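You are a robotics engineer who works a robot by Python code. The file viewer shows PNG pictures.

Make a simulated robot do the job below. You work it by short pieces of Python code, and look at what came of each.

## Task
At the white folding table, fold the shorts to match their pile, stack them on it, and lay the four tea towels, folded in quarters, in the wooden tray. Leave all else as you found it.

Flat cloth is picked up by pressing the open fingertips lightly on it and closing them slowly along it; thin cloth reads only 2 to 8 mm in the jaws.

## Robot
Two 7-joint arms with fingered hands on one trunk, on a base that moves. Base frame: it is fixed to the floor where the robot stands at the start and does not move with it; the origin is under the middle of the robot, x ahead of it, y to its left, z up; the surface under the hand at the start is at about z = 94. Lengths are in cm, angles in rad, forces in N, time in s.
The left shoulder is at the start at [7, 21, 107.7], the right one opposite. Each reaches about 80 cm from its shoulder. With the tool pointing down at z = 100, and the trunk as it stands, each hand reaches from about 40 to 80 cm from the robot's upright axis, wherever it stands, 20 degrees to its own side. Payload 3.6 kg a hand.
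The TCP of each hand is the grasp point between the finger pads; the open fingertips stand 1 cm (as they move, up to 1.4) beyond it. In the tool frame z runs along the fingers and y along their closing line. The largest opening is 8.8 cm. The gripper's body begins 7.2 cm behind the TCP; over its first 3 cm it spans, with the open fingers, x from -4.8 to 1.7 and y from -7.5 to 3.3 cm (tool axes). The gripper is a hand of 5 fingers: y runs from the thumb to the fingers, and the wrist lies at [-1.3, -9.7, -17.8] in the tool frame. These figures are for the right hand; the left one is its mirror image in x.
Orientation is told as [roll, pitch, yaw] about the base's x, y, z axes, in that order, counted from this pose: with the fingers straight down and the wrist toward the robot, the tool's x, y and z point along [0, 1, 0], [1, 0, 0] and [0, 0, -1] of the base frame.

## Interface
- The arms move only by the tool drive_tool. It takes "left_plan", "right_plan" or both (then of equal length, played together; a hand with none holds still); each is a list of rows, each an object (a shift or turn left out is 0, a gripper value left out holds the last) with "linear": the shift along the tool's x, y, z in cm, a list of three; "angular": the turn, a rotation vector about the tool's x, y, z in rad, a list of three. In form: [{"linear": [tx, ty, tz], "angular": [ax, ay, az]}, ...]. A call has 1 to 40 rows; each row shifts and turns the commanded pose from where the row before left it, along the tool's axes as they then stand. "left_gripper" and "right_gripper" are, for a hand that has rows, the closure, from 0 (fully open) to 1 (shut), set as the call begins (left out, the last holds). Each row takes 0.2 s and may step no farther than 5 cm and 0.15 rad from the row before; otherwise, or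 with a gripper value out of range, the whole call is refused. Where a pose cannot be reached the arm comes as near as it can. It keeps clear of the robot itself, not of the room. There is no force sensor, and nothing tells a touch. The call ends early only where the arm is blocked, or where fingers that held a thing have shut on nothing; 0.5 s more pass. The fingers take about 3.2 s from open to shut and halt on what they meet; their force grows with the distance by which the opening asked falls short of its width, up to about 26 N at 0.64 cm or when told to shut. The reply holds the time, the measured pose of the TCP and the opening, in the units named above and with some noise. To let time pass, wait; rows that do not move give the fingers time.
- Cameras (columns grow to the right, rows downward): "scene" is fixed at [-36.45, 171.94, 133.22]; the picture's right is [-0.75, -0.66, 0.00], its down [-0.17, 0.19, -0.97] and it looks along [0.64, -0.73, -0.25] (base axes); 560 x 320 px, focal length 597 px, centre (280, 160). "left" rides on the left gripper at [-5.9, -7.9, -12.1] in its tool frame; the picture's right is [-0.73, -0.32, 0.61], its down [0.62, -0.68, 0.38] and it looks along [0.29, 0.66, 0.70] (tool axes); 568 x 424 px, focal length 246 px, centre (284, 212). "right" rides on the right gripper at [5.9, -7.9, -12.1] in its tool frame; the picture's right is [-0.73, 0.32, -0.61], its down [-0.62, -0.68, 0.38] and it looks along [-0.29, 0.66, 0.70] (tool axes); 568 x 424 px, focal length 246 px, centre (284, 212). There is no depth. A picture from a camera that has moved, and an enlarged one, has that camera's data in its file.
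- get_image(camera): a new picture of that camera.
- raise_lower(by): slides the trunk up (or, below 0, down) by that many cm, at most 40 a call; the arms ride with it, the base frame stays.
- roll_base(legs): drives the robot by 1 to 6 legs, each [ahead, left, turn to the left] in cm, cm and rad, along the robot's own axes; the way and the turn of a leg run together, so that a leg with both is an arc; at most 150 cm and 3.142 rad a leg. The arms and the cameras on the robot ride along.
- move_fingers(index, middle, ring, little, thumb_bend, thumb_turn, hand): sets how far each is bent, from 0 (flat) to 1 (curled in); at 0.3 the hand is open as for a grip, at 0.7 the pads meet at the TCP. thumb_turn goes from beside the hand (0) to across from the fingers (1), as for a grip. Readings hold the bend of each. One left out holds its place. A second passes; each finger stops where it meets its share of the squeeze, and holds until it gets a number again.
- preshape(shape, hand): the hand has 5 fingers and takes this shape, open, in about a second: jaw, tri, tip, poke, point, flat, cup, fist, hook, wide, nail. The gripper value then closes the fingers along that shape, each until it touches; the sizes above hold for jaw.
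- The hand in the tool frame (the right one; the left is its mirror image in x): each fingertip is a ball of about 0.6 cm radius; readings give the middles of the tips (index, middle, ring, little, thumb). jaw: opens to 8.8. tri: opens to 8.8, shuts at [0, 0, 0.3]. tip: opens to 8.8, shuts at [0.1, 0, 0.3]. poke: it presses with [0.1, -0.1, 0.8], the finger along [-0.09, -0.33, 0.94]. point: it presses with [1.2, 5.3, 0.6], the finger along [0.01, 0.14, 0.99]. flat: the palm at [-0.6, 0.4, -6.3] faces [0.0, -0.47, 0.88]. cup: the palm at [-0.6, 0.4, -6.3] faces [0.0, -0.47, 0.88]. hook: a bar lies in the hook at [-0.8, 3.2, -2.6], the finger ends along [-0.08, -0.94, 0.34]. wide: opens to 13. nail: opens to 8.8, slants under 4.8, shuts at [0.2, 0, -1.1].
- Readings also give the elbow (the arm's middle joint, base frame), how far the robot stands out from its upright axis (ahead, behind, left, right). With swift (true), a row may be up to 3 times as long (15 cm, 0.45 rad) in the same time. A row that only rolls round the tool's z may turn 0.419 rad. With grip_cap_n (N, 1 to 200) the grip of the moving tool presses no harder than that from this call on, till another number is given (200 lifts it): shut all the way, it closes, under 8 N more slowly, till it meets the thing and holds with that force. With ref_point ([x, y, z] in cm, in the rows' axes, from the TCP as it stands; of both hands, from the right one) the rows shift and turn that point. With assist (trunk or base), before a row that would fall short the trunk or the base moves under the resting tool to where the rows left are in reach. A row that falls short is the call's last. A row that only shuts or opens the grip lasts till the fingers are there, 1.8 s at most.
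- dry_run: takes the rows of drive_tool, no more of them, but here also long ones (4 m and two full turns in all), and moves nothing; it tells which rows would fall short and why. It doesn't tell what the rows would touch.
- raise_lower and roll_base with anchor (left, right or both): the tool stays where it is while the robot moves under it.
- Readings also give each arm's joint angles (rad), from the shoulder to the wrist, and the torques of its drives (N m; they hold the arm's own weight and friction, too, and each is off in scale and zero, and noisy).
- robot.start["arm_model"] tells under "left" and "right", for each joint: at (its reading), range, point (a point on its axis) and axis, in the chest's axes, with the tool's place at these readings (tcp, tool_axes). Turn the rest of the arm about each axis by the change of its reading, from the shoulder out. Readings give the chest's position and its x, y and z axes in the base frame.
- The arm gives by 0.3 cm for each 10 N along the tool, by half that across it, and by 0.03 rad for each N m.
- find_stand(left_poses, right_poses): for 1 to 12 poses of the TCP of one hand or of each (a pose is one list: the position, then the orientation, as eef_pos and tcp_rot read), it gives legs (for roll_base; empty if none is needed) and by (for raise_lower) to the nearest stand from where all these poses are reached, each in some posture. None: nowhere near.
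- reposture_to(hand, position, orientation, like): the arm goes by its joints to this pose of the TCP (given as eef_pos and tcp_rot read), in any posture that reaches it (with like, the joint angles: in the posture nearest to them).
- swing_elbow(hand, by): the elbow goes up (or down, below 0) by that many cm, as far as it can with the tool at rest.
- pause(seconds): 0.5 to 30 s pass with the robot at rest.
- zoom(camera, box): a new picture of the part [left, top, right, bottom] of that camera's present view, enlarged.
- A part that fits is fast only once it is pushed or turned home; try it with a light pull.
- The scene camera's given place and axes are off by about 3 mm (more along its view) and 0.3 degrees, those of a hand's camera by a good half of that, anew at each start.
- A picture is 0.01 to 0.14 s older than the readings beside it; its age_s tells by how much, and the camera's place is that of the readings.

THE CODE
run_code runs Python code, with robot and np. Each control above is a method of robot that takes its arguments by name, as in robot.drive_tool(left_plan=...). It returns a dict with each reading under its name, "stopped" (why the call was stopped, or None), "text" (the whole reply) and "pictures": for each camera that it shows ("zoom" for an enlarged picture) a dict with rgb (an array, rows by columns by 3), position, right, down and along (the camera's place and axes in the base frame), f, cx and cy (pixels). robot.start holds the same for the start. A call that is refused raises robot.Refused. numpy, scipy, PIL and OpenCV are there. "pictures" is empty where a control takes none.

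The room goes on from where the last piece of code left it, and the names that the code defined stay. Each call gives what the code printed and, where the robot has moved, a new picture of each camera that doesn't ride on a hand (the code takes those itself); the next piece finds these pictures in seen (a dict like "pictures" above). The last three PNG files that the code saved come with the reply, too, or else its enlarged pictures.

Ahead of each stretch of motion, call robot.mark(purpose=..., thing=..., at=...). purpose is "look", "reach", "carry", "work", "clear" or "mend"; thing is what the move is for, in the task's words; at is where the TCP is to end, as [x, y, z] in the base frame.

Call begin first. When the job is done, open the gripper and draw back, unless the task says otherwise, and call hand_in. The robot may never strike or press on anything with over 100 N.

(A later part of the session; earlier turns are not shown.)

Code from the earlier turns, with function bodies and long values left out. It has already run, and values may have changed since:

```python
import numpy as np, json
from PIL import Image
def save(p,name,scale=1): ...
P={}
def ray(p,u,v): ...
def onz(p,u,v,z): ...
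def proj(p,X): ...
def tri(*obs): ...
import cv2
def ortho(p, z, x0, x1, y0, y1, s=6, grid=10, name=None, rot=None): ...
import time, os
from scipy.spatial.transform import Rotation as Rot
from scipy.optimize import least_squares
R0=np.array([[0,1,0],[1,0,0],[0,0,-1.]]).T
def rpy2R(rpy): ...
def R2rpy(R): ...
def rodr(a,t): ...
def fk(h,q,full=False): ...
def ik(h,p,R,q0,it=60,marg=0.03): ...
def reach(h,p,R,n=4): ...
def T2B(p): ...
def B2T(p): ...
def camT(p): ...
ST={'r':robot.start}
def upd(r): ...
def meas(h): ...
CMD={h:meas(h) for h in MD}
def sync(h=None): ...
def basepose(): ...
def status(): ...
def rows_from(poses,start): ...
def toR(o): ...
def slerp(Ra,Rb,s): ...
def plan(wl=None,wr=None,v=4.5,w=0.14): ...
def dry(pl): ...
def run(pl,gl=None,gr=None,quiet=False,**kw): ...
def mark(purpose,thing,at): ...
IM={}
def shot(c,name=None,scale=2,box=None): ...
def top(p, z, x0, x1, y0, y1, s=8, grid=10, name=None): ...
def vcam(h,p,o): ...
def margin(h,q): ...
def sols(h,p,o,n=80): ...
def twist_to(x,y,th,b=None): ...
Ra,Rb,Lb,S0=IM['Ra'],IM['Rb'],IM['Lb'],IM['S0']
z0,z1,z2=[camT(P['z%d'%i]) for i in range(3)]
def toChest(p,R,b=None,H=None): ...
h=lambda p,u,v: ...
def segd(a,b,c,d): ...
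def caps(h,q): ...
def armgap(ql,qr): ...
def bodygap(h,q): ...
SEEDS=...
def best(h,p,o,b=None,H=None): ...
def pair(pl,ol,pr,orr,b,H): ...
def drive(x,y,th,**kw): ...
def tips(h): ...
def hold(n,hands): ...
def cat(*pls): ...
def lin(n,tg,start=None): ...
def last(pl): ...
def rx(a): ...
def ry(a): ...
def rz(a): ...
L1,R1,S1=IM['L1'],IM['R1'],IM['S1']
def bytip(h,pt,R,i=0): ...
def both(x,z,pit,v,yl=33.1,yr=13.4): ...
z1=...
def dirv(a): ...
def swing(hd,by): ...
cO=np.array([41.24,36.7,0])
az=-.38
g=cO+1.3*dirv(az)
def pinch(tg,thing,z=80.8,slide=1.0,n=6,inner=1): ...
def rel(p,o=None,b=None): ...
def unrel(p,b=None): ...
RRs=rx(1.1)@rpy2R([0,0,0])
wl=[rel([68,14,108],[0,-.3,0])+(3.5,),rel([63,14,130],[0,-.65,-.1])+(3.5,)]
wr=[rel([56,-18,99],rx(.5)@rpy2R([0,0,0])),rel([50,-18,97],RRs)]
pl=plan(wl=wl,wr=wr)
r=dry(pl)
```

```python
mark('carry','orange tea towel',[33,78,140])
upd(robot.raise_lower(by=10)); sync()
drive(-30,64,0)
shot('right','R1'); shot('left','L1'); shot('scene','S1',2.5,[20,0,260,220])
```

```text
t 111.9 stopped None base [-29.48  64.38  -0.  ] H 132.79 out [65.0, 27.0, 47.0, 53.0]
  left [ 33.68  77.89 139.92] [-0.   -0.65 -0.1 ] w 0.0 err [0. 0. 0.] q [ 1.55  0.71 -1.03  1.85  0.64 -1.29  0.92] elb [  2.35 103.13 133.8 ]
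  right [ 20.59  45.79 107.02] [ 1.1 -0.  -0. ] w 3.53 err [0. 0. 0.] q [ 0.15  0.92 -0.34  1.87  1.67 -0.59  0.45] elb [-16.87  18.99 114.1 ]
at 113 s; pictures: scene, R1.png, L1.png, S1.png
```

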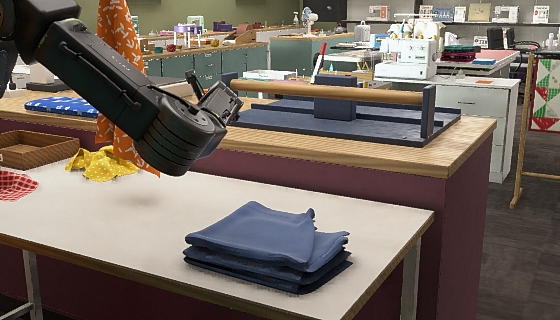

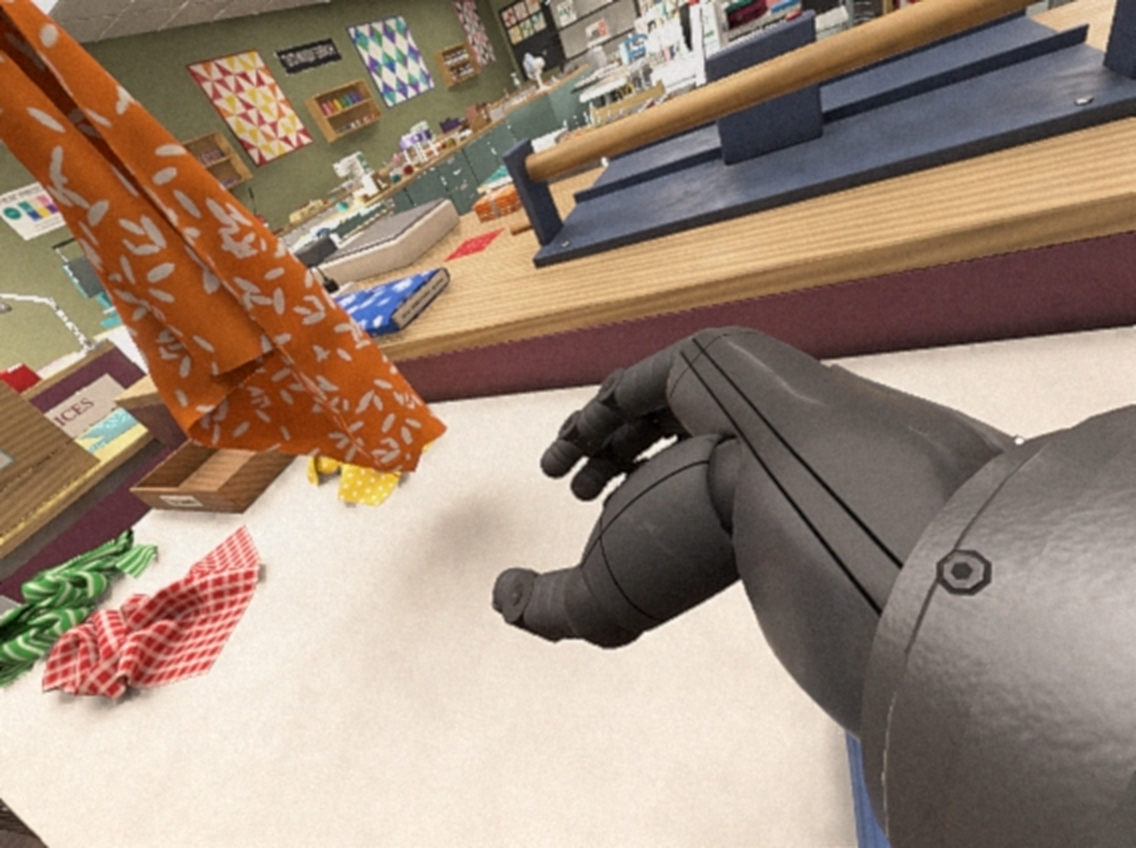

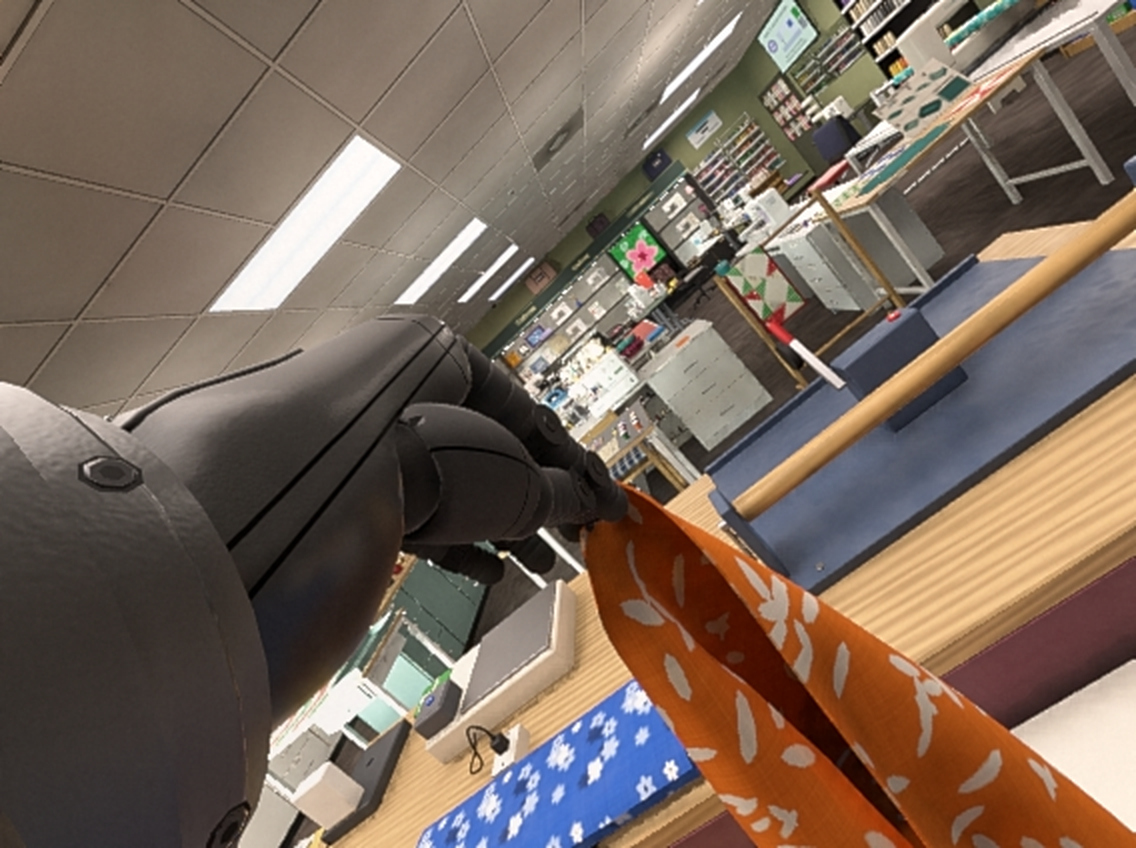

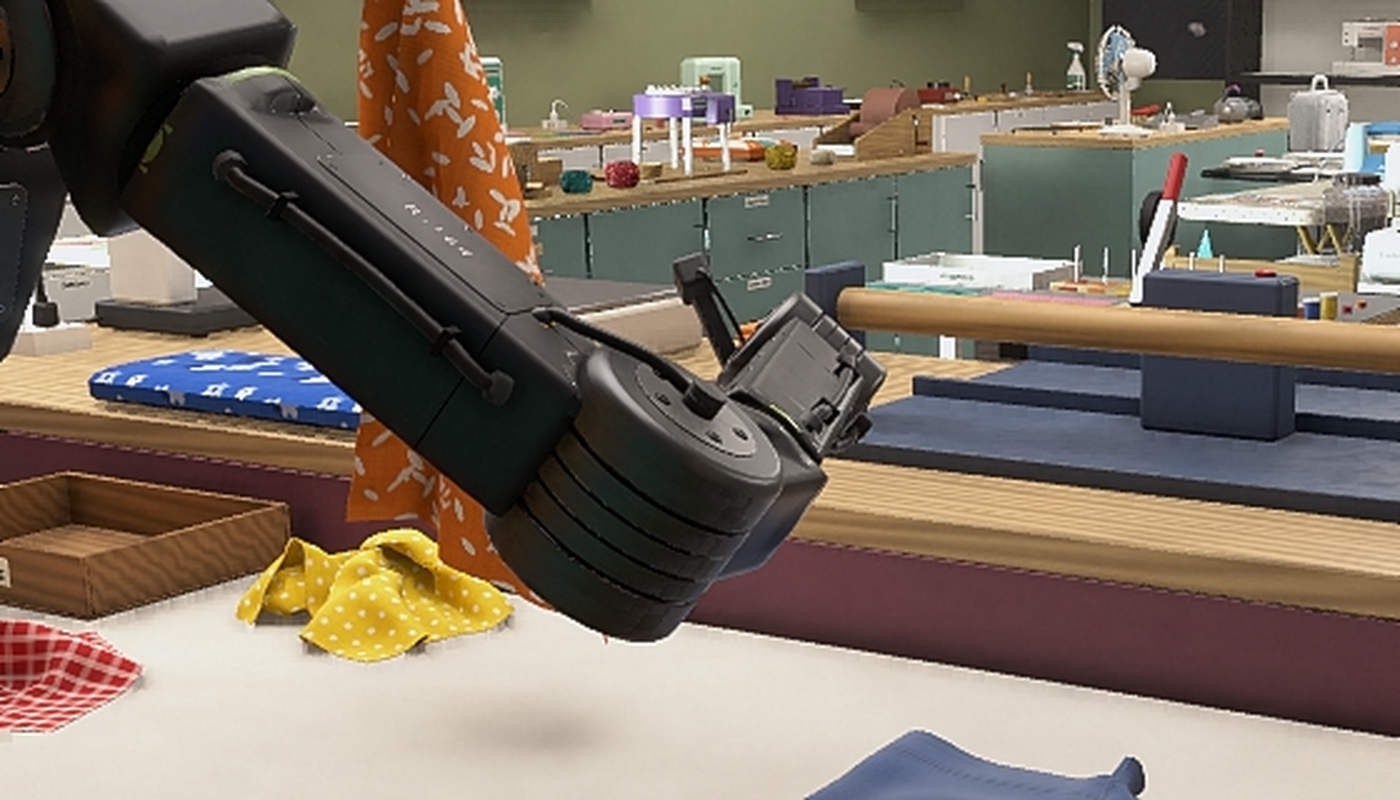

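```python
def upright(p,tgt,f=None,W=700,H=900,fovh=40,name=None):
    o=np.array(p['position']); a=np.array(tgt,float)-o; dist=np.linalg.norm(a); a/=dist; r_=np.cross(a,[0,0,1.]); r_/=np.linalg.norm(r_); d=np.cross(a,r_)
    f=f or H*dist/fovh
    U,V=np.meshgrid(np.arange(W)+.5-W/2,np.arange(H)+.5-H/2); Q=o+a*100+(U[...,None]*r_+V[...,None]*d)*100/f
    uv=proj(p,Q); uv[(Q-o)@np.array(p['along'])<=1]=-10
    im=cv2.remap(np.array(p['rgb']).astype(np.uint8),(uv[...,0]-.5).astype(np.float32),(uv[...,1]-.5).astype(np.float32),cv2.INTER_CUBIC)
    q=dict(rgb=im,position=o,along=a,right=r_,down=d,f=f,cx=W/2,cy=H/2)
    if name: IM[name]=q; Image.fromarray(im).save(name+'.png')
    return q
def zoomon(c,pts,pad=6):
    p=shot(c); uv=proj(p,np.array(pts,float)); Hh,Ww=p['rgb'].shape[:2]
    b=[max(0,uv[:,0].min()-pad),max(0,uv[:,1].min()-pad),min(Ww,uv[:,0].max()+pad),min(Hh,uv[:,1].max()+pad)]
    return shot(c,box=b)
def box3(c,r): return [np.array(c)+np.array([i,j,k])*r for i in (-1,1) for j in (-1,1) for k in (-1,1)]
z=shot('right',box=[0,20,260,250]); upright(z,[34,77,105],fovh=50,name='U1')
z=shot('right',box=[60,130,180,230]); upright(z,[32,78,103],fovh=22,W=900,H=800,name='U2')
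```

```text
at 116 s; pictures: U1.png, U2.png
```

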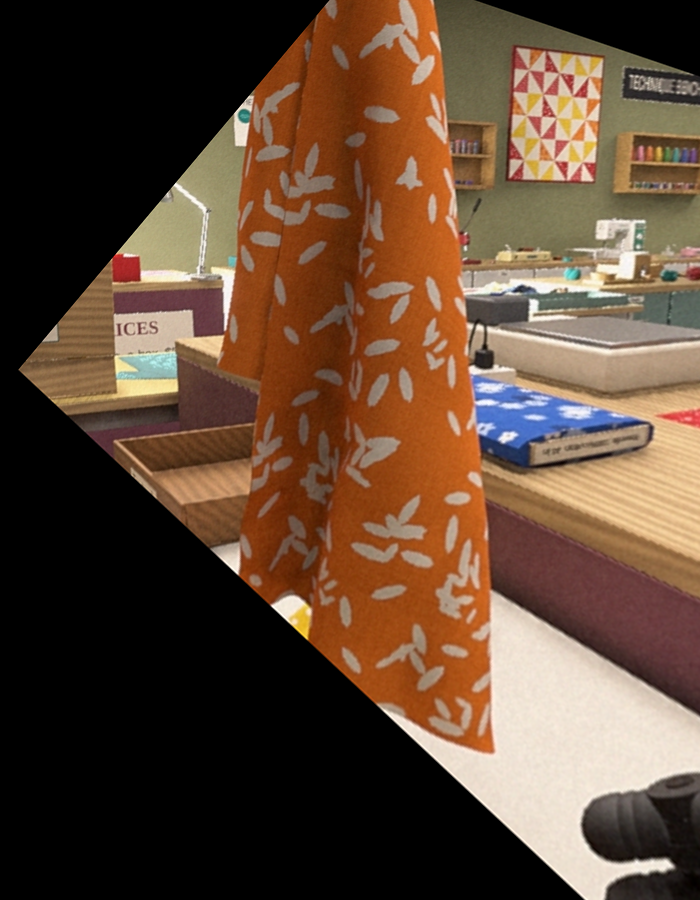

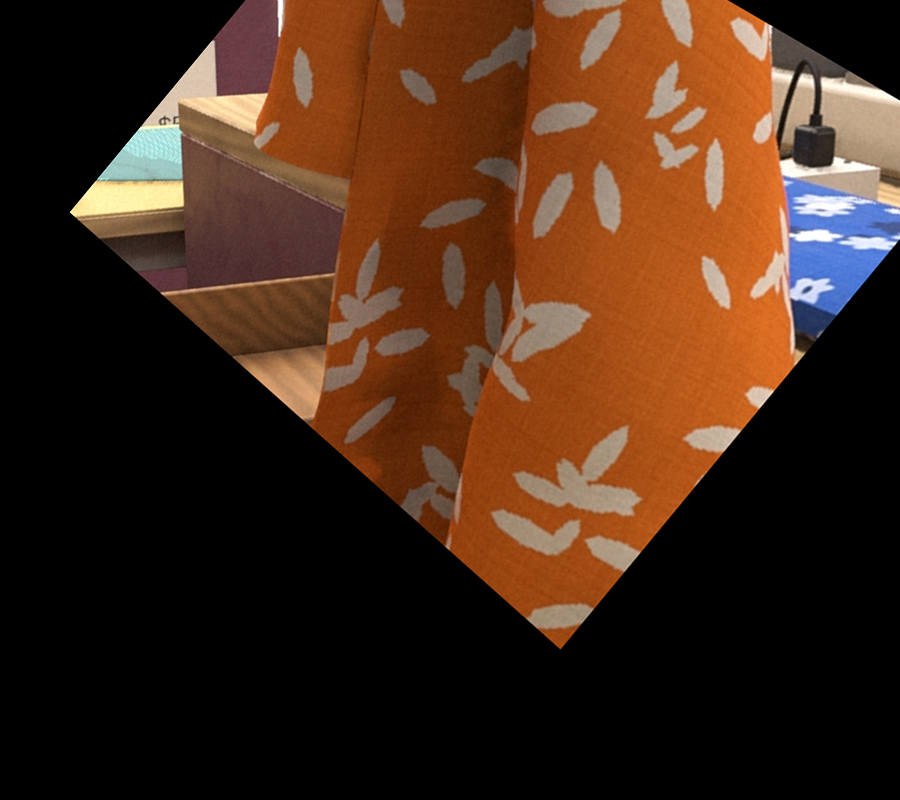

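```python
upd(robot.pause(seconds=3))
ims=[]
for i in range(4):
    z=shot('right',box=[0,20,260,280]); ims.append(upright(z,[34,77,105],fovh=52,W=380,H=800)['rgb']); time.sleep(.25)
Image.fromarray(np.hstack(ims)).save('seq.png')
shot('left','L1')
```

```text
at 123 s; pictures: scene, seq.png, L1.png
```

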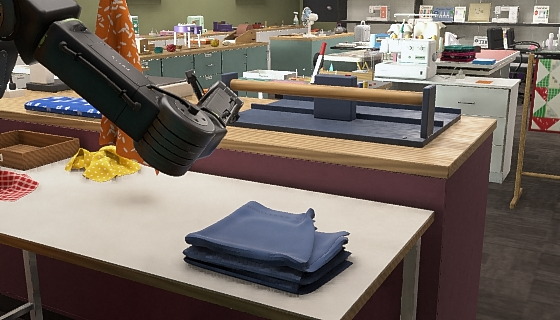

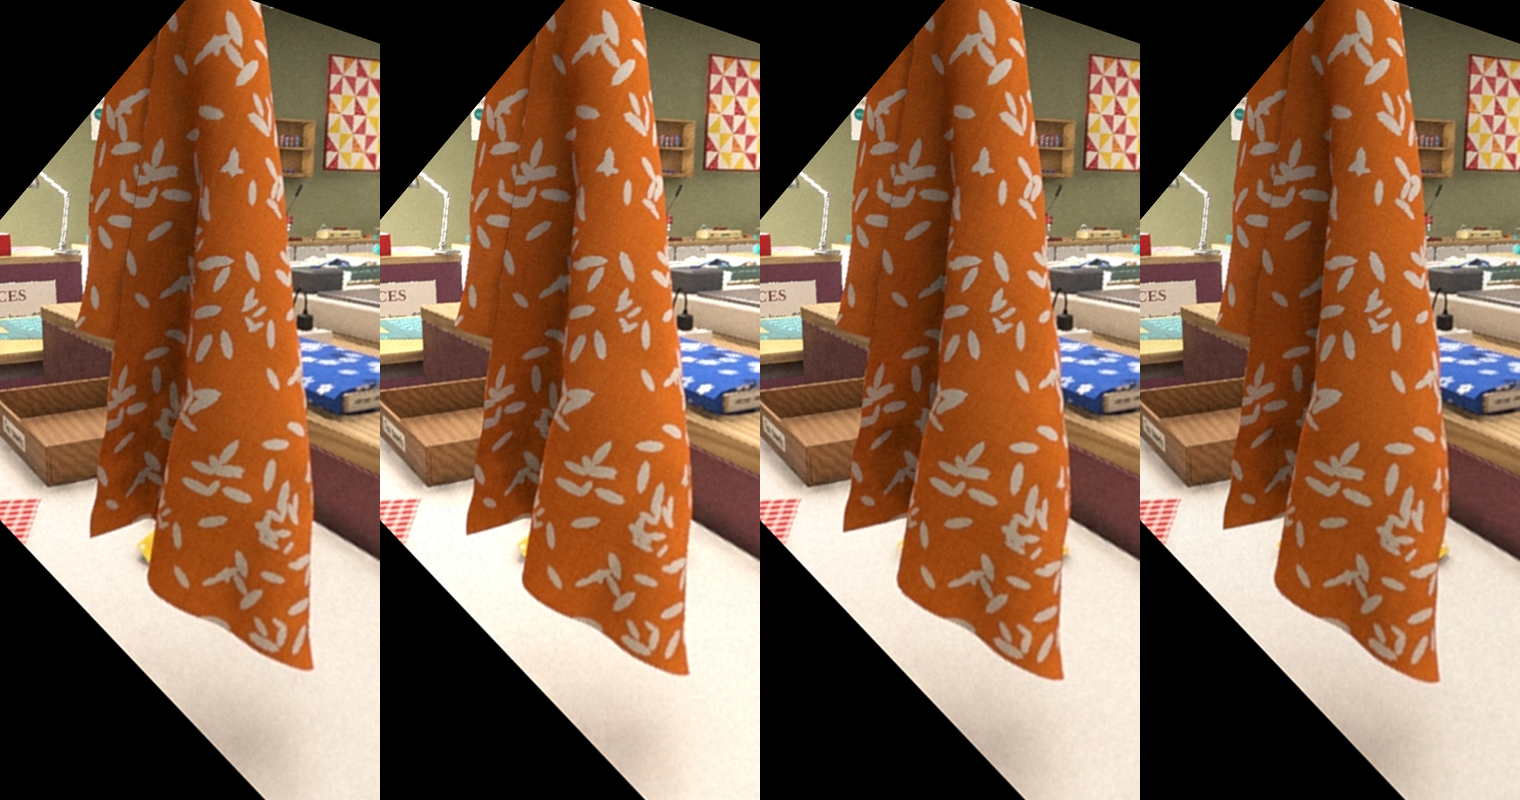

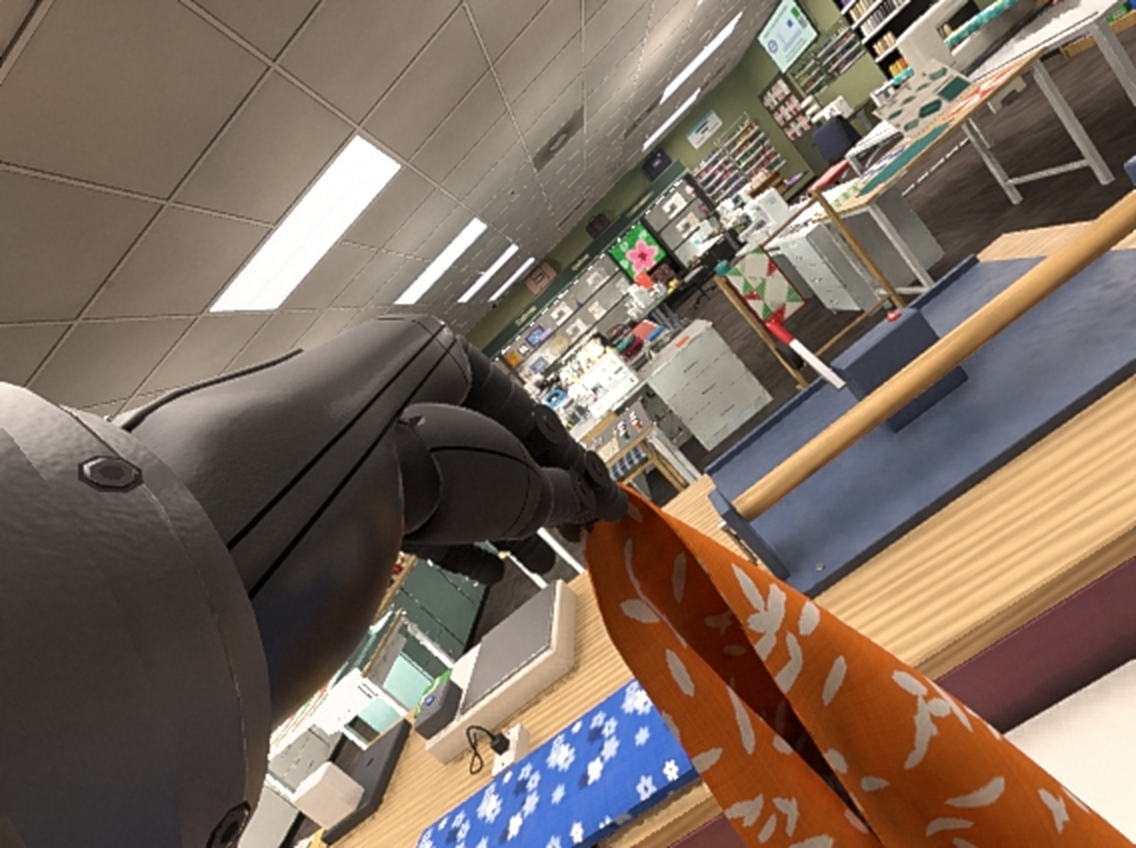

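```python
z=shot('right',box=[60,130,260,280]); upright(z,[32,78,98],fovh=30,W=800,H=800,name='U1')
shot('scene','S1',2.2,[70,115,190,185])
```

```text
at 123 s; pictures: U1.png, S1.png
```

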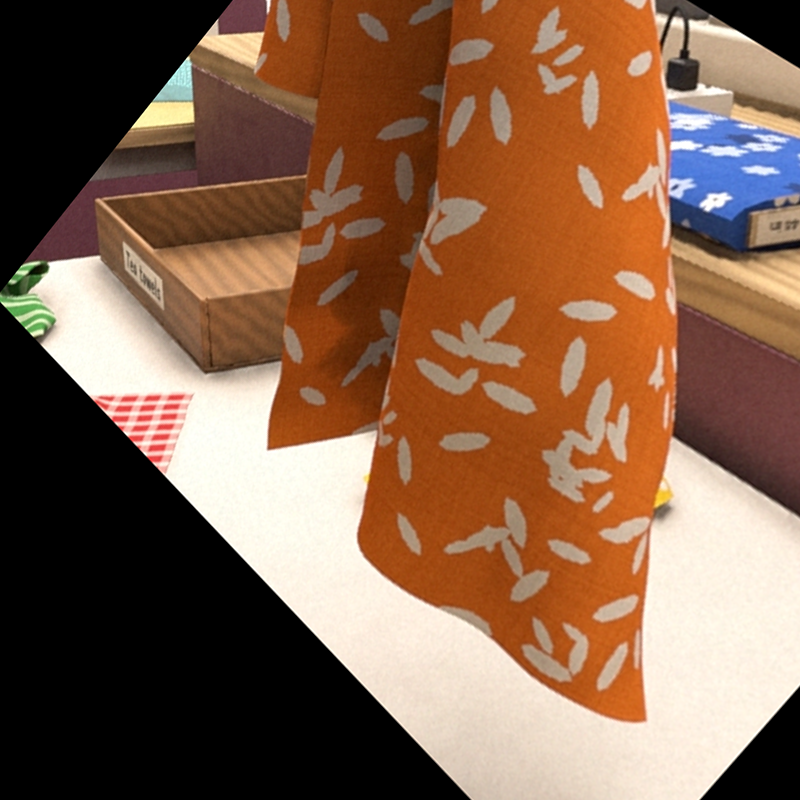

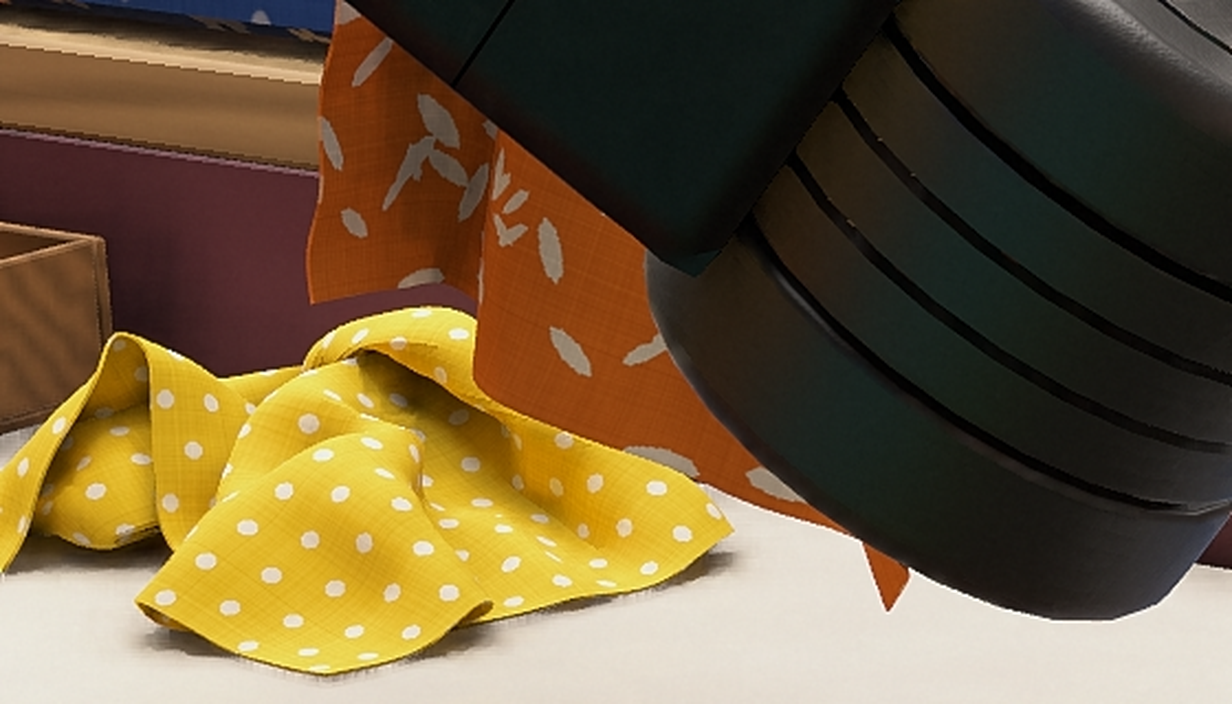

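```python
cal=[(S0,434,211,[63.6,-0.6,80]),(z1,309/1.5,445/1.5,[7.05,66.75,80.3]),(z0,405/1.5,92/1.5,[41.24,36.69,80.12]),(z1,95/1.5,193/1.5,[39.2,125.9,80]),(z1,232/1.5,426/1.5,[6.9,73.75,80.3]),(z1,482/1.5,347/1.5,[25.6,70.4,80.3])]
def adj(p,x):
    q=dict(p); Rr=Rot.from_rotvec(x[:3]).as_matrix(); q['position']=np.array(p['position'])+x[3:]
    for k in ['right','down','along']: q[k]=Rr@np.array(p[k])
    return q
def resid(x):
    r=[]
    for p,u,v,X in cal:
        q=adj(p,x); r+=list((proj(q,X)-[u,v])/q['f']*150/.2)
    return np.r_[r,x[:3]/.005,x[3:]/.35]
print(resid(np.zeros(6))[:12]*.2); sol=least_squares(resid,np.zeros(6)); XS=sol.x; print(XS*[57.3,57.3,57.3,1,1,1],resid(XS)[:12]*.2)
_shot=shot
def shot(c,name=None,scale=2,box=None):
    p=_shot(c,name,scale,box)
    if c=='scene':
        p=adj(p,XS)
        if name: IM[name]=p
    return p
U1=IM['U1']; S1=adj(IM['S1'],XS)
for n,a,b_ in [('D',(268,450),(312,305)),('spot1',(313,396),(354,222)),('spot2',(293,343),(331,143)),('spot3',(388,322),(438,120)),('spot4',(408,535),(569,350)),('fold',(358,540),(475,385))]:
    X,e=tri((U1,*a),(S1,b_[0]/2.2,b_[1]/2.2)); print(n,X,e,np.linalg.norm(X-CMD['left'][0]))
print(tips('left'))
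```

```text
Traceback (most recent call last):
  File "code50", line 12, in <module>
    print(resid(np.zeros(6))[:12]*.2); sol=least_squares(resid,np.zeros(6)); XS=sol.x; print(XS*[57.3,57.3,57.3,1,1,1],resid(XS)[:12]*.2)
          ~~~~~^^^^^^^^^^^^^
  File "code50", line 10, in resid
    q=adj(p,x); r+=list((proj(q,X)-[u,v])/q['f']*150/.2)
  File "code50", line 4, in adj
    q=dict(p); Rr=Rot.from_rotvec(x[:3]).as_matrix(); q['position']=np.array(p['position'])+x[3:]
TypeError: 'int' object is not iterable
at 123 s; pictures: none, as the robot has not moved
```

```python
Z0,Z1=camT(P['z0']),camT(P['z1'])
cal=[(S0,434,211,[63.6,-0.6,80]),(Z1,309/1.5,445/1.5,[7.05,66.75,80.3]),(Z0,405/1.5,92/1.5,[41.24,36.69,80.12]),(Z1,95/1.5,193/1.5,[39.2,125.9,80]),(Z1,232/1.5,426/1.5,[6.9,73.75,80.3]),(Z1,482/1.5,347/1.5,[25.6,70.4,80.3])]
print(resid(np.zeros(6))[:12]*.2); sol=least_squares(resid,np.zeros(6)); XS=sol.x; print(XS*[57.3,57.3,57.3,1,1,1],resid(XS)[:12]*.2)
_shot=shot
def shot(c,name=None,scale=2,box=None):
    p=_shot(c,name,scale,box)
    if c=='scene':
        p=adj(p,XS)
        if name: IM[name]=p
    return p
U1=IM['U1']; S1=adj(IM['S1'],XS)
for n,a,b_ in [('D',(268,450),(312,305)),('spot1',(313,396),(354,222)),('spot2',(293,343),(331,143)),('spot3',(388,322),(438,120)),('spot4',(408,535),(569,350)),('fold',(358,540),(475,385))]:
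    X,e=tri((U1,*a),(S1,b_[0]/2.2,b_[1]/2.2)); print(n,X,e,np.linalg.norm(X-CMD['left'][0]))
print(tips('left'))
```

```text
[ 0.42  1.25  0.36  0.76  0.56  0.87  0.47  0.82 -0.03  0.7   0.03  0.61]
[-0.    0.37 -0.19 -0.17 -0.1  -0.  ] [ 0.02  0.16  0.13 -0.    0.26 -0.06  0.13  0.15 -0.26 -0.03 -0.24 -0.17]
D [27.12 79.26 96.45] [0.05, 0.05] 43.98314001106016
spot1 [29.04 79.45 98.24] [0.09, 0.09] 41.96309822137385
spot2 [ 28.26  79.27 100.55] [0.07, 0.07] 39.76406866511828
spot3 [ 32.21  79.41 100.54] [0.07, 0.07] 39.431887832541015
spot4 [29.83 72.95 95.38] [0.05, 0.05] 44.97572708254094
fold [28.94 75.38 94.26] [0.17, 0.17] 45.97267897844659
[[ 33.75  77.37 139.58]
 [ 34.24  78.77 139.74]
 [ 33.8   80.33 139.85]
 [ 33.39  81.54 140.78]
 [ 34.04  77.93 140.16]]
at 123 s; pictures: none, as the robot has not moved
```

```python
def track(hd,poses,q0=None,b=None,H=None):
    """follow poses with my IK from the present joints; gives last q, least margin"""
    q=np.array(ST['r'][hd+'_joint angles'] if q0 is None else q0); m=9
    for p,R in poses:
        pc,Rc_=toChest(p,R,b,H); q,e=ik(hd,pc,Rc_,q,it=25,marg=0.0)
        if e>5e-3: return None,-1
        m=min(m,margin(hd,q).min())
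    return q,m
SEEDS+= [np.array([.15,.9,-.35,1.87,1.67,-.6,.45]),np.array([.5,.5,-.6,1.5,1.5,-1.,1.]),np.array([1.55,.71,-1.03,1.85,.64,-1.29,.92]),np.array([.3,.6,-.5,1.5,2.2,.6,0.])]
A0=CMD['left'][0]; D0=np.array([27.1,79.3,96.45]); b=basepose(); res=[]
for ax,ay in [(33,78),(33,86),(28,86),(33,70),(28,78),(36,64)]:
  for psi in [.4,.7,1.0,1.3]:
    for pit in [-.3,-.65]:
      A=np.array([ax,ay,140.]); ql,ml=best('left',A,[0,pit,-.1+psi])
      if ql is None: continue
      D=A+rz(psi)@(D0-A0)
      for rl in [1.2,1.57]:
        Rr=rz(psi-1.57+.2)@rx(rl)@R0; qr,mr=best('right',D,Rr)
        if qr is not None: res.append((round(float(min(ml,mr)),2),ax,ay,psi,pit,rl,round(float(ml),2),round(float(mr),2),round(float(bodygap('right',qr)),1),qr.round(1).tolist()))
for x in sorted(res,reverse=True)[:14]: print(x)
```

```text
(0.11, 33, 78, 0.4, -0.3, 1.57, 0.11, 0.15, 1.8, [0.4, -0.2, -1.0, 0.9, 1.6, 1.0, 0.3])
(0.11, 33, 78, 0.4, -0.3, 1.2, 0.11, 0.21, 2.4, [0.4, -0.2, -1.0, 1.2, 2.1, 1.1, -0.4])
(0.08, 33, 78, 0.4, -0.65, 1.57, 0.08, 0.15, 1.8, [0.4, -0.2, -1.0, 0.9, 1.6, 1.0, 0.3])
(0.08, 33, 78, 0.4, -0.65, 1.2, 0.08, 0.21, 2.4, [0.4, -0.2, -1.0, 1.2, 2.1, 1.1, -0.4])
(0.08, 28, 78, 0.4, -0.65, 1.57, 0.08, 0.21, 2.6, [0.2, -0.2, -1.0, 1.1, 1.5, 1.0, 0.2])
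(0.08, 28, 78, 0.4, -0.65, 1.2, 0.08, 0.26, 2.8, [0.3, -0.1, -1.0, 1.3, 2.0, 1.1, -0.4])
(0.07, 36, 64, 0.4, -0.3, 1.57, 0.07, 0.49, 7.1, [0.3, 0.1, -0.8, 1.2, 1.6, 0.8, 0.3])
(0.07, 36, 64, 0.4, -0.3, 1.2, 0.07, 0.47, 8.1, [0.3, 0.2, -0.9, 1.5, 2.3, 0.9, -0.5])
(0.07, 36, 64, 0.4, -0.65, 1.57, 0.07, 0.49, 7.1, [0.3, 0.1, -0.8, 1.2, 1.6, 0.8, 0.3])
(0.07, 36, 64, 0.4, -0.65, 1.2, 0.07, 0.47, 8.1, [0.3, 0.2, -0.9, 1.5, 2.3, 0.9, -0.5])
(0.07, 28, 86, 0.7, -0.65, 1.57, 0.07, 0.2, 2.1, [0.3, -0.2, -1.1, 1.0, 1.5, 0.8, 0.4])
(0.07, 28, 86, 0.7, -0.65, 1.2, 0.07, 0.28, 3.0, [0.4, -0.1, -1.2, 1.3, -0.9, -0.9, 2.7])
(0.06, 33, 86, 0.7, -0.3, 1.57, 0.06, 0.13, 2.6, [0.5, -0.3, -1.1, 0.7, 1.5, 0.8, 0.5])
(0.06, 33, 86, 0.7, -0.3, 1.2, 0.06, 0.21, 3.4, [0.5, -0.2, -1.1, 1.1, -0.9, -0.8, 2.8])
at 123 s; pictures: none, as the robot has not moved
```

```python
res=[]
for ax,ay in [(33,76),(33,70),(30,70),(35,66)]:
  for psi in [.5,.7,.9,1.1]:
    for pit in [0,-.3,-.6]:
      for rl in [0,-.5,-1.0,-1.4]:
        A=np.array([ax,ay,140.]); RA=rz(-.1+psi)@ry(pit)@rx(rl)@R0
        q,m=track('left',lin(6,{'left':(A,RA)})['left'])
        if q is not None: res.append((psi,round(float(margin('left',q).min()),2),round(float(m),2),ax,ay,pit,rl,q.round(1).tolist()))
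for psi in [.5,.7,.9,1.1]:
    for x in sorted([r for r in res if r[0]==psi],reverse=True)[:5]: print(x)
```

```text
(0.5, 0.76, 0.24, 35, 66, -0.6, -1.4, [1.0, 0.4, -0.7, 1.7, 0.3, -0.5, 1.6])
(0.5, 0.66, 0.26, 33, 76, -0.6, -1.4, [0.9, 0.7, -0.6, 1.9, 0.6, -0.4, 1.5])
(0.5, 0.65, 0.24, 33, 70, -0.6, -1.4, [1.0, 0.6, -0.6, 1.9, 0.4, -0.5, 1.6])
(0.5, 0.64, 0.21, 33, 76, -0.3, -1.4, [1.0, 0.7, -0.6, 1.9, 0.7, -0.7, 1.7])
(0.5, 0.64, 0.2, 35, 66, -0.3, -1.4, [1.1, 0.4, -0.7, 1.8, 0.4, -0.8, 1.8])
(0.7, 0.65, 0.21, 35, 66, -0.6, -1.4, [1.0, 0.4, -0.7, 1.8, -0.1, -0.8, 1.8])
(0.7, 0.57, 0.21, 33, 70, -0.6, -1.4, [1.0, 0.5, -0.7, 1.9, 0.0, -0.8, 1.8])
(0.7, 0.55, 0.23, 33, 76, -0.6, -1.4, [0.9, 0.7, -0.6, 2.0, 0.2, -0.7, 1.8])
(0.7, 0.53, 0.19, 33, 76, -0.3, -1.4, [1.0, 0.7, -0.6, 2.0, 0.4, -0.9, 1.9])
(0.7, 0.44, 0.2, 30, 70, -0.6, -1.4, [0.9, 0.6, -0.7, 2.1, 0.0, -0.8, 1.9])
(0.9, 0.49, 0.2, 33, 76, -0.6, -1.4, [1.0, 0.6, -0.7, 2.0, -0.1, -0.9, 2.0])
(0.9, 0.4, 0.18, 35, 66, -0.6, -1.4, [1.1, 0.3, -0.8, 1.8, -0.3, -1.0, 2.0])
(0.9, 0.39, 0.19, 33, 70, -0.6, -1.4, [1.0, 0.5, -0.8, 2.0, -0.2, -1.0, 2.0])
(0.9, 0.3, 0.17, 30, 70, -0.6, -1.4, [1.0, 0.5, -0.8, 2.1, -0.2, -1.1, 2.0])
(0.9, 0.29, 0.17, 33, 76, -0.3, -1.4, [1.0, 0.6, -0.7, 2.0, 0.1, -1.1, 2.1])
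(1.1, 0.22, 0.17, 33, 76, -0.6, -1.4, [1.0, 0.6, -0.8, 2.0, -0.3, -1.2, 2.0])
(1.1, 0.14, 0.14, 35, 66, -0.6, -1.4, [1.1, 0.3, -0.9, 1.8, -0.4, -1.3, 2.1])
(1.1, 0.13, 0.13, 33, 70, -0.6, -1.4, [1.1, 0.4, -0.9, 2.0, -0.4, -1.3, 2.0])
(1.1, 0.04, 0.04, 33, 76, -0.3, -1.4, [1.1, 0.5, -0.8, 2.0, -0.1, -1.4, 2.2])
(1.1, 0.03, 0.03, 30, 70, -0.6, -1.4, [1.1, 0.4, -0.9, 2.1, -0.4, -1.4, 2.0])
at 123 s; pictures: none, as the robot has not moved
```

```python
res=[]
for ax,ay in [(33,76),(33,70),(30,70),(35,66),(30,64)]:
  for psi in [.3,.45,.6]:
    for pit,rl in [(-.65,0),(-.6,-.3),(-.6,-.55)]:
        A=np.array([ax,ay,140.]); RA=rz(-.1+psi)@ry(pit)@rx(rl)@R0
        q,m=track('left',lin(6,{'left':(A,RA)})['left'])
        if q is None: continue
        D=A+rz(psi)@(D0-A0); Rr=rz(psi-1.57+.3)@rx(1.35)@R0
        a=lin(8,{'right':(D-Rr[:,2]*9,Rr)}); a=cat(a,lin(3,{'right':(D+Rr[:,2]*2,Rr)},last(a)))
        qr,mr=track('right',a['right'])
        if qr is not None: res.append((rl,round(float(min(m,mr)),2),round(float(m),2),round(float(mr),2),ax,ay,psi,round(float(bodygap('right',qr)),1),qr.round(1).tolist()))
for rl in [0,-.3,-.55]:
    for x in sorted([r for r in res if r[0]==rl],reverse=True)[:5]: print(x)
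```

```text
(0, 0.0, 0.0, 0.21, 30, 64, 0.6, 4.3, [-0.1, -0.2, -0.2, 1.6, 0.3, -0.2, 1.0])
(0, 0.0, 0.0, 0.16, 35, 66, 0.6, 3.3, [0.1, -0.2, -0.2, 1.4, 0.2, -0.1, 1.0])
(0, 0.0, 0.0, 0.05, 33, 70, 0.6, 2.5, [0.0, -0.4, -0.2, 1.4, 0.1, -0.1, 1.0])
(0, 0.0, 0.0, 0.05, 30, 70, 0.6, 2.7, [-0.1, -0.4, -0.2, 1.5, 0.1, -0.1, 1.0])
(0, 0.0, 0.0, 0.0, 35, 66, 0.45, 1.9, [0.1, -0.4, -0.1, 1.3, -1.1, -0.1, 2.2])
(-0.3, 0.0, 0.0, 0.21, 30, 64, 0.6, 4.3, [-0.1, -0.2, -0.2, 1.6, 0.3, -0.2, 1.0])
(-0.3, 0.0, 0.0, 0.16, 35, 66, 0.6, 3.3, [0.1, -0.2, -0.2, 1.4, 0.2, -0.1, 1.0])
(-0.3, 0.0, 0.0, 0.05, 33, 70, 0.6, 2.5, [0.0, -0.4, -0.2, 1.4, 0.1, -0.1, 1.0])
(-0.3, 0.0, 0.0, 0.05, 30, 70, 0.6, 2.7, [-0.1, -0.4, -0.2, 1.5, 0.1, -0.1, 1.0])
(-0.3, 0.0, 0.0, 0.0, 35, 66, 0.45, 1.9, [0.1, -0.4, -0.1, 1.3, -1.1, -0.1, 2.2])
(-0.55, 0.0, 0.13, 0.0, 33, 70, 0.3, 1.7, [0.1, -0.4, -0.3, 1.2, -1.8, -0.5, 2.9])
(-0.55, 0.0, 0.12, 0.0, 35, 66, 0.3, 2.0, [0.1, -0.4, -0.2, 1.3, -1.7, -0.4, 2.9])
(-0.55, 0.0, 0.08, 0.0, 33, 76, 0.45, 1.3, [0.1, -0.4, -0.4, 1.1, -1.8, -0.4, 2.9])
(-0.55, 0.0, 0.08, 0.0, 30, 70, 0.3, 1.9, [-0.0, -0.4, -0.3, 1.3, -1.8, -0.5, 2.9])
(-0.55, 0.0, 0.02, 0.0, 35, 66, 0.45, 1.9, [0.1, -0.4, -0.1, 1.3, -1.1, -0.1, 2.2])
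at 123 s; pictures: none, as the robot has not moved
```

```python
psi=.6; A=np.array([32,66,140.]); RA=rz(-.1+psi)@ry(-.6)@rx(-.6)@R0
D=A+rz(psi)@(D0-A0); Rr=rz(psi-1.57+.25)@rx(1.4)@R0; pre=D-Rr[:,2]*11
print(D,pre,Rr[:,2],Rr[:,1])
pl=lin(16,{'left':(A,RA),'right':(pre,Rr)}); r=dry(pl)
a=lin(3,{'left':(None,None),'right':(D+Rr[:,2]*2,None)},last(pl)); r2=dry(cat(pl,a))
```

```text
[25.78 63.45 96.53] [18.63 55.3  98.4 ] [ 0.65  0.74 -0.17] [ 0.75 -0.66  0.  ]
16 rows: every row is in reach
left fingertips at the last pose, as now bent (base frame): [[87.3, 79.7, 140.1], [88.7, 79.9, 139.5], [89.8, 80.9, 138.8], [90.9, 81.9, 139.0], [88.1, 79.7, 140.2]]
right fingertips at the last pose, as now bent (base frame): [[73.8, 88.7, 98.8], [73.5, 88.7, 97.5], [73.2, 88.9, 96.1], [72.0, 89.5, 95.0], [75.9, 92.8, 98.4]]
19 rows: every row is in reach
left fingertips at the last pose, as now bent (base frame): [[87.3, 79.7, 140.1], [88.7, 79.9, 139.5], [89.8, 80.9, 138.8], [90.9, 81.9, 139.0], [88.1, 79.7, 140.2]]
right fingertips at the last pose, as now bent (base frame): [[85.0, 82.5, 96.6], [84.7, 82.5, 95.2], [84.3, 82.7, 93.9], [83.1, 83.3, 92.8], [87.1, 86.6, 96.1]]
at 123 s; pictures: scene
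```

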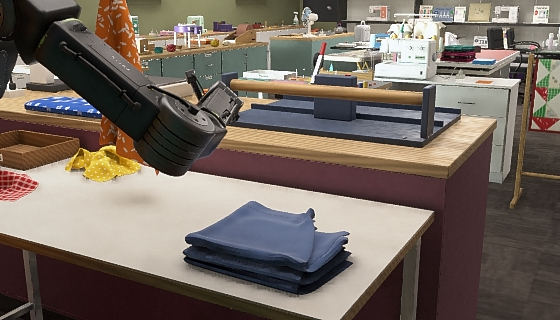

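```python
def ease(n,tg,start=None):
    out={}; s=(1-np.cos(np.pi*np.arange(1,n+1)/n))/2
    for hd,(p,o) in tg.items():
        p0,R0_=(start or CMD)[hd]; p=p0 if p is None else np.array(p,float); R=R0_ if o is None else toR(o)
        out[hd]=[(p0+(p-p0)*t,slerp(R0_,R,t)) for t in s]
    return out
pl=ease(17,{'left':(A,RA),'right':(pre,Rr)})
mark('reach','orange tea towel',pre); run(pl,gr=.35)
upd(robot.pause(seconds=1.5))
shot('right','R1'); shot('scene','S1',2.2,[70,60,290,200]); upright(IM['R1'],D+[3,3,2],fovh=36,W=800,H=800,name='U1')
```

```text
t 127.0 stopped None base [-29.48  64.38  -0.  ] H 132.85 out [63.0, 27.0, 38.0, 27.0]
  left [ 31.95  66.1  139.98] [-0.6 -0.6  0.5] w 0.0 err [-0.05  0.1  -0.02] q [ 1.98  0.47 -1.63  1.84  0.6  -1.4   2.  ] elb [  3.91  96.15 144.2 ]
  right [18.6  55.38 98.39] [ 1.4  -0.   -0.72] w 5.56 err [-0.03  0.08 -0.01] q [-0.33 -0.04 -0.14  1.9   0.41 -0.16  0.96] elb [-29.45  44.53 102.9 ]
at 129 s; pictures: scene, R1.png, S1.png, U1.png
```

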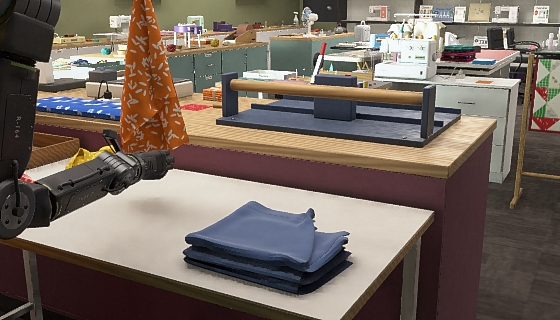

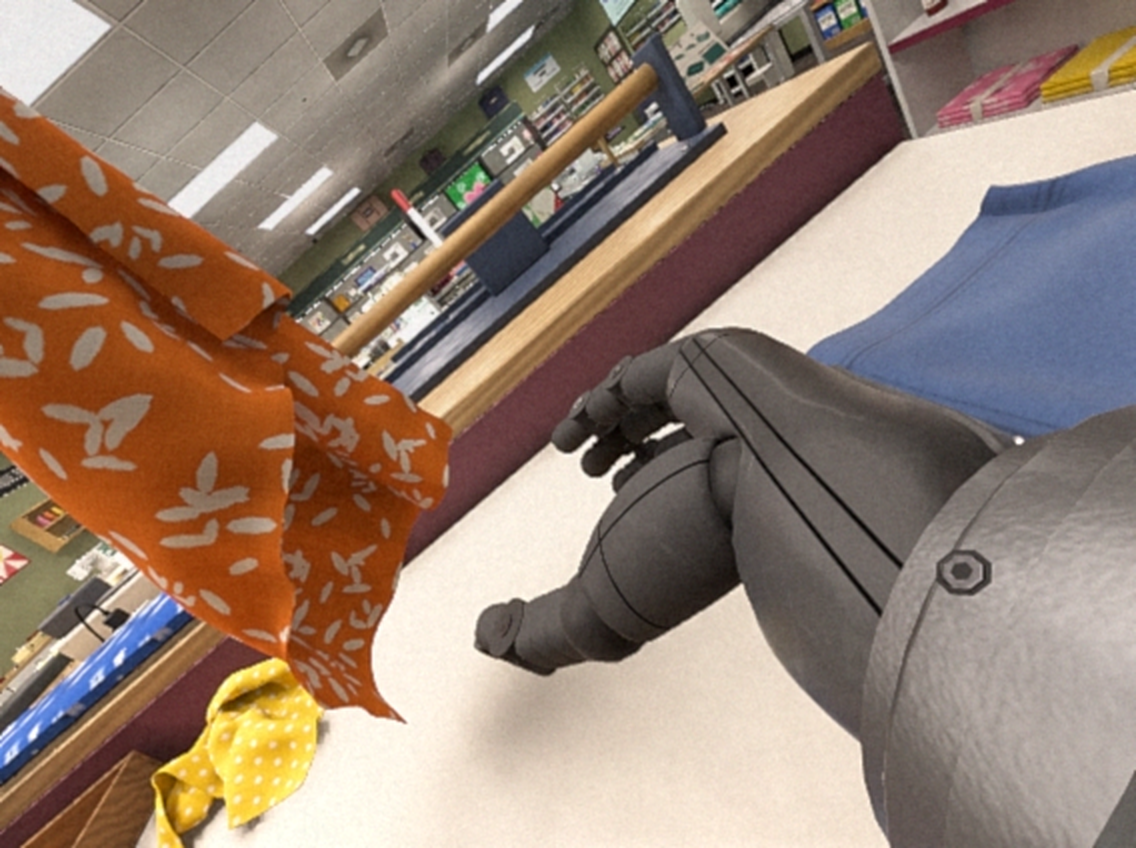

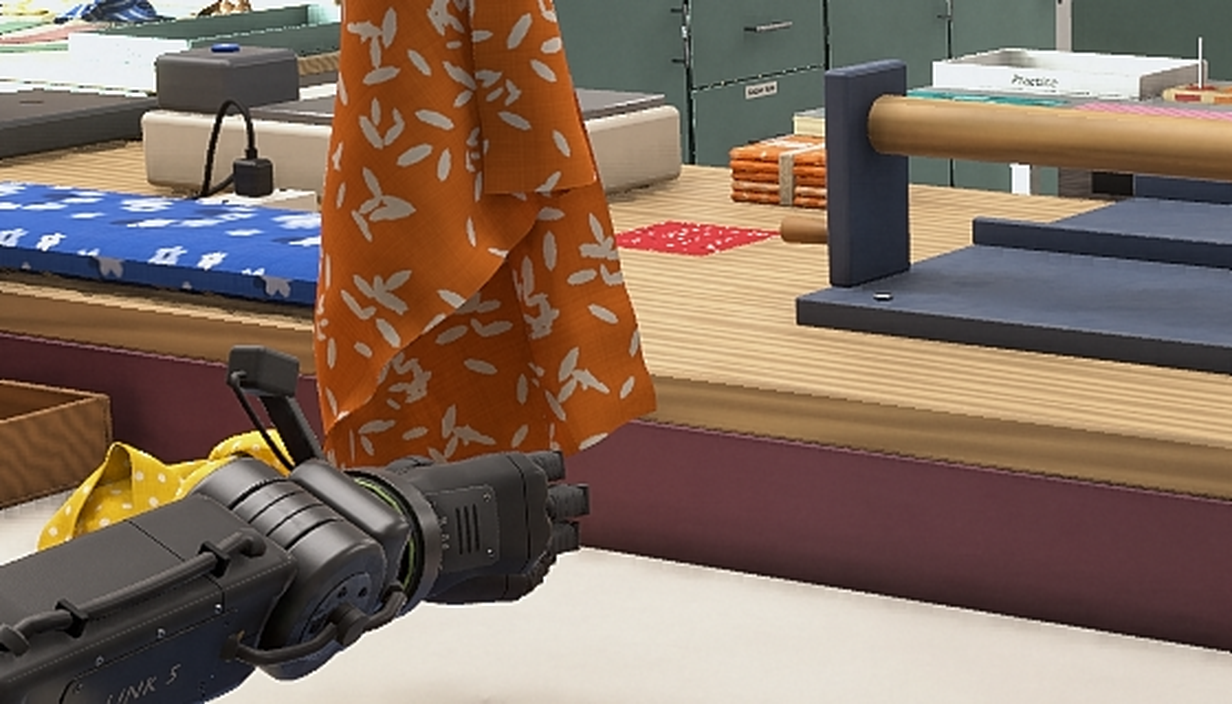

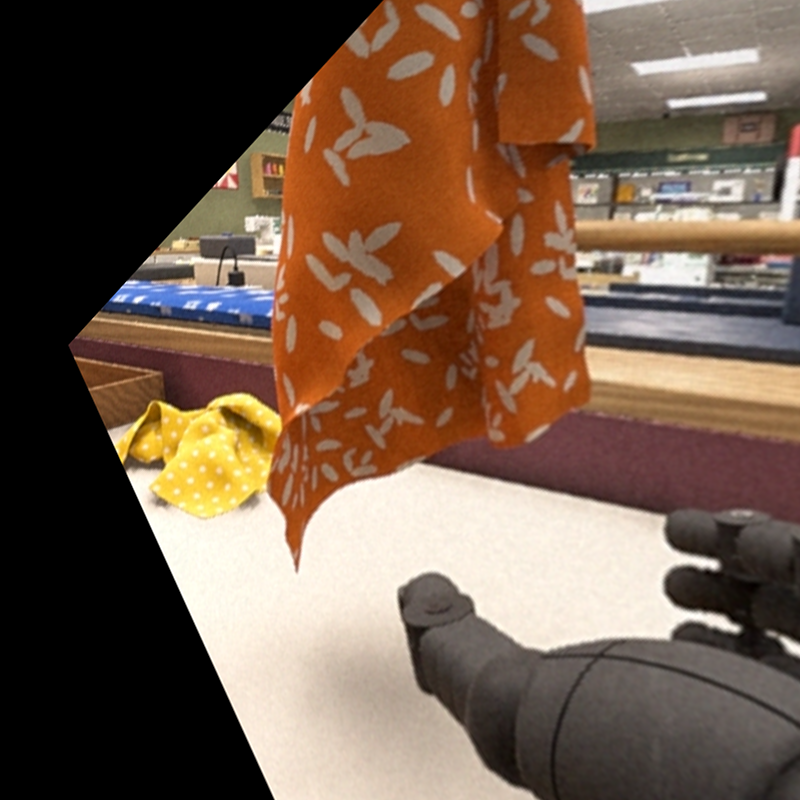

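```python
ims=[]
for i in range(3):
    z=shot('right'); ims.append(upright(z,[32,66,104],fovh=40,W=500,H=800)['rgb']); time.sleep(.3)
Image.fromarray(np.hstack(ims)).save('seq.png')
shot('left','L1'); shot('scene','S1',2.2,[10,0,310,180])
```

```text
at 134 s; pictures: seq.png, L1.png, S1.png
```

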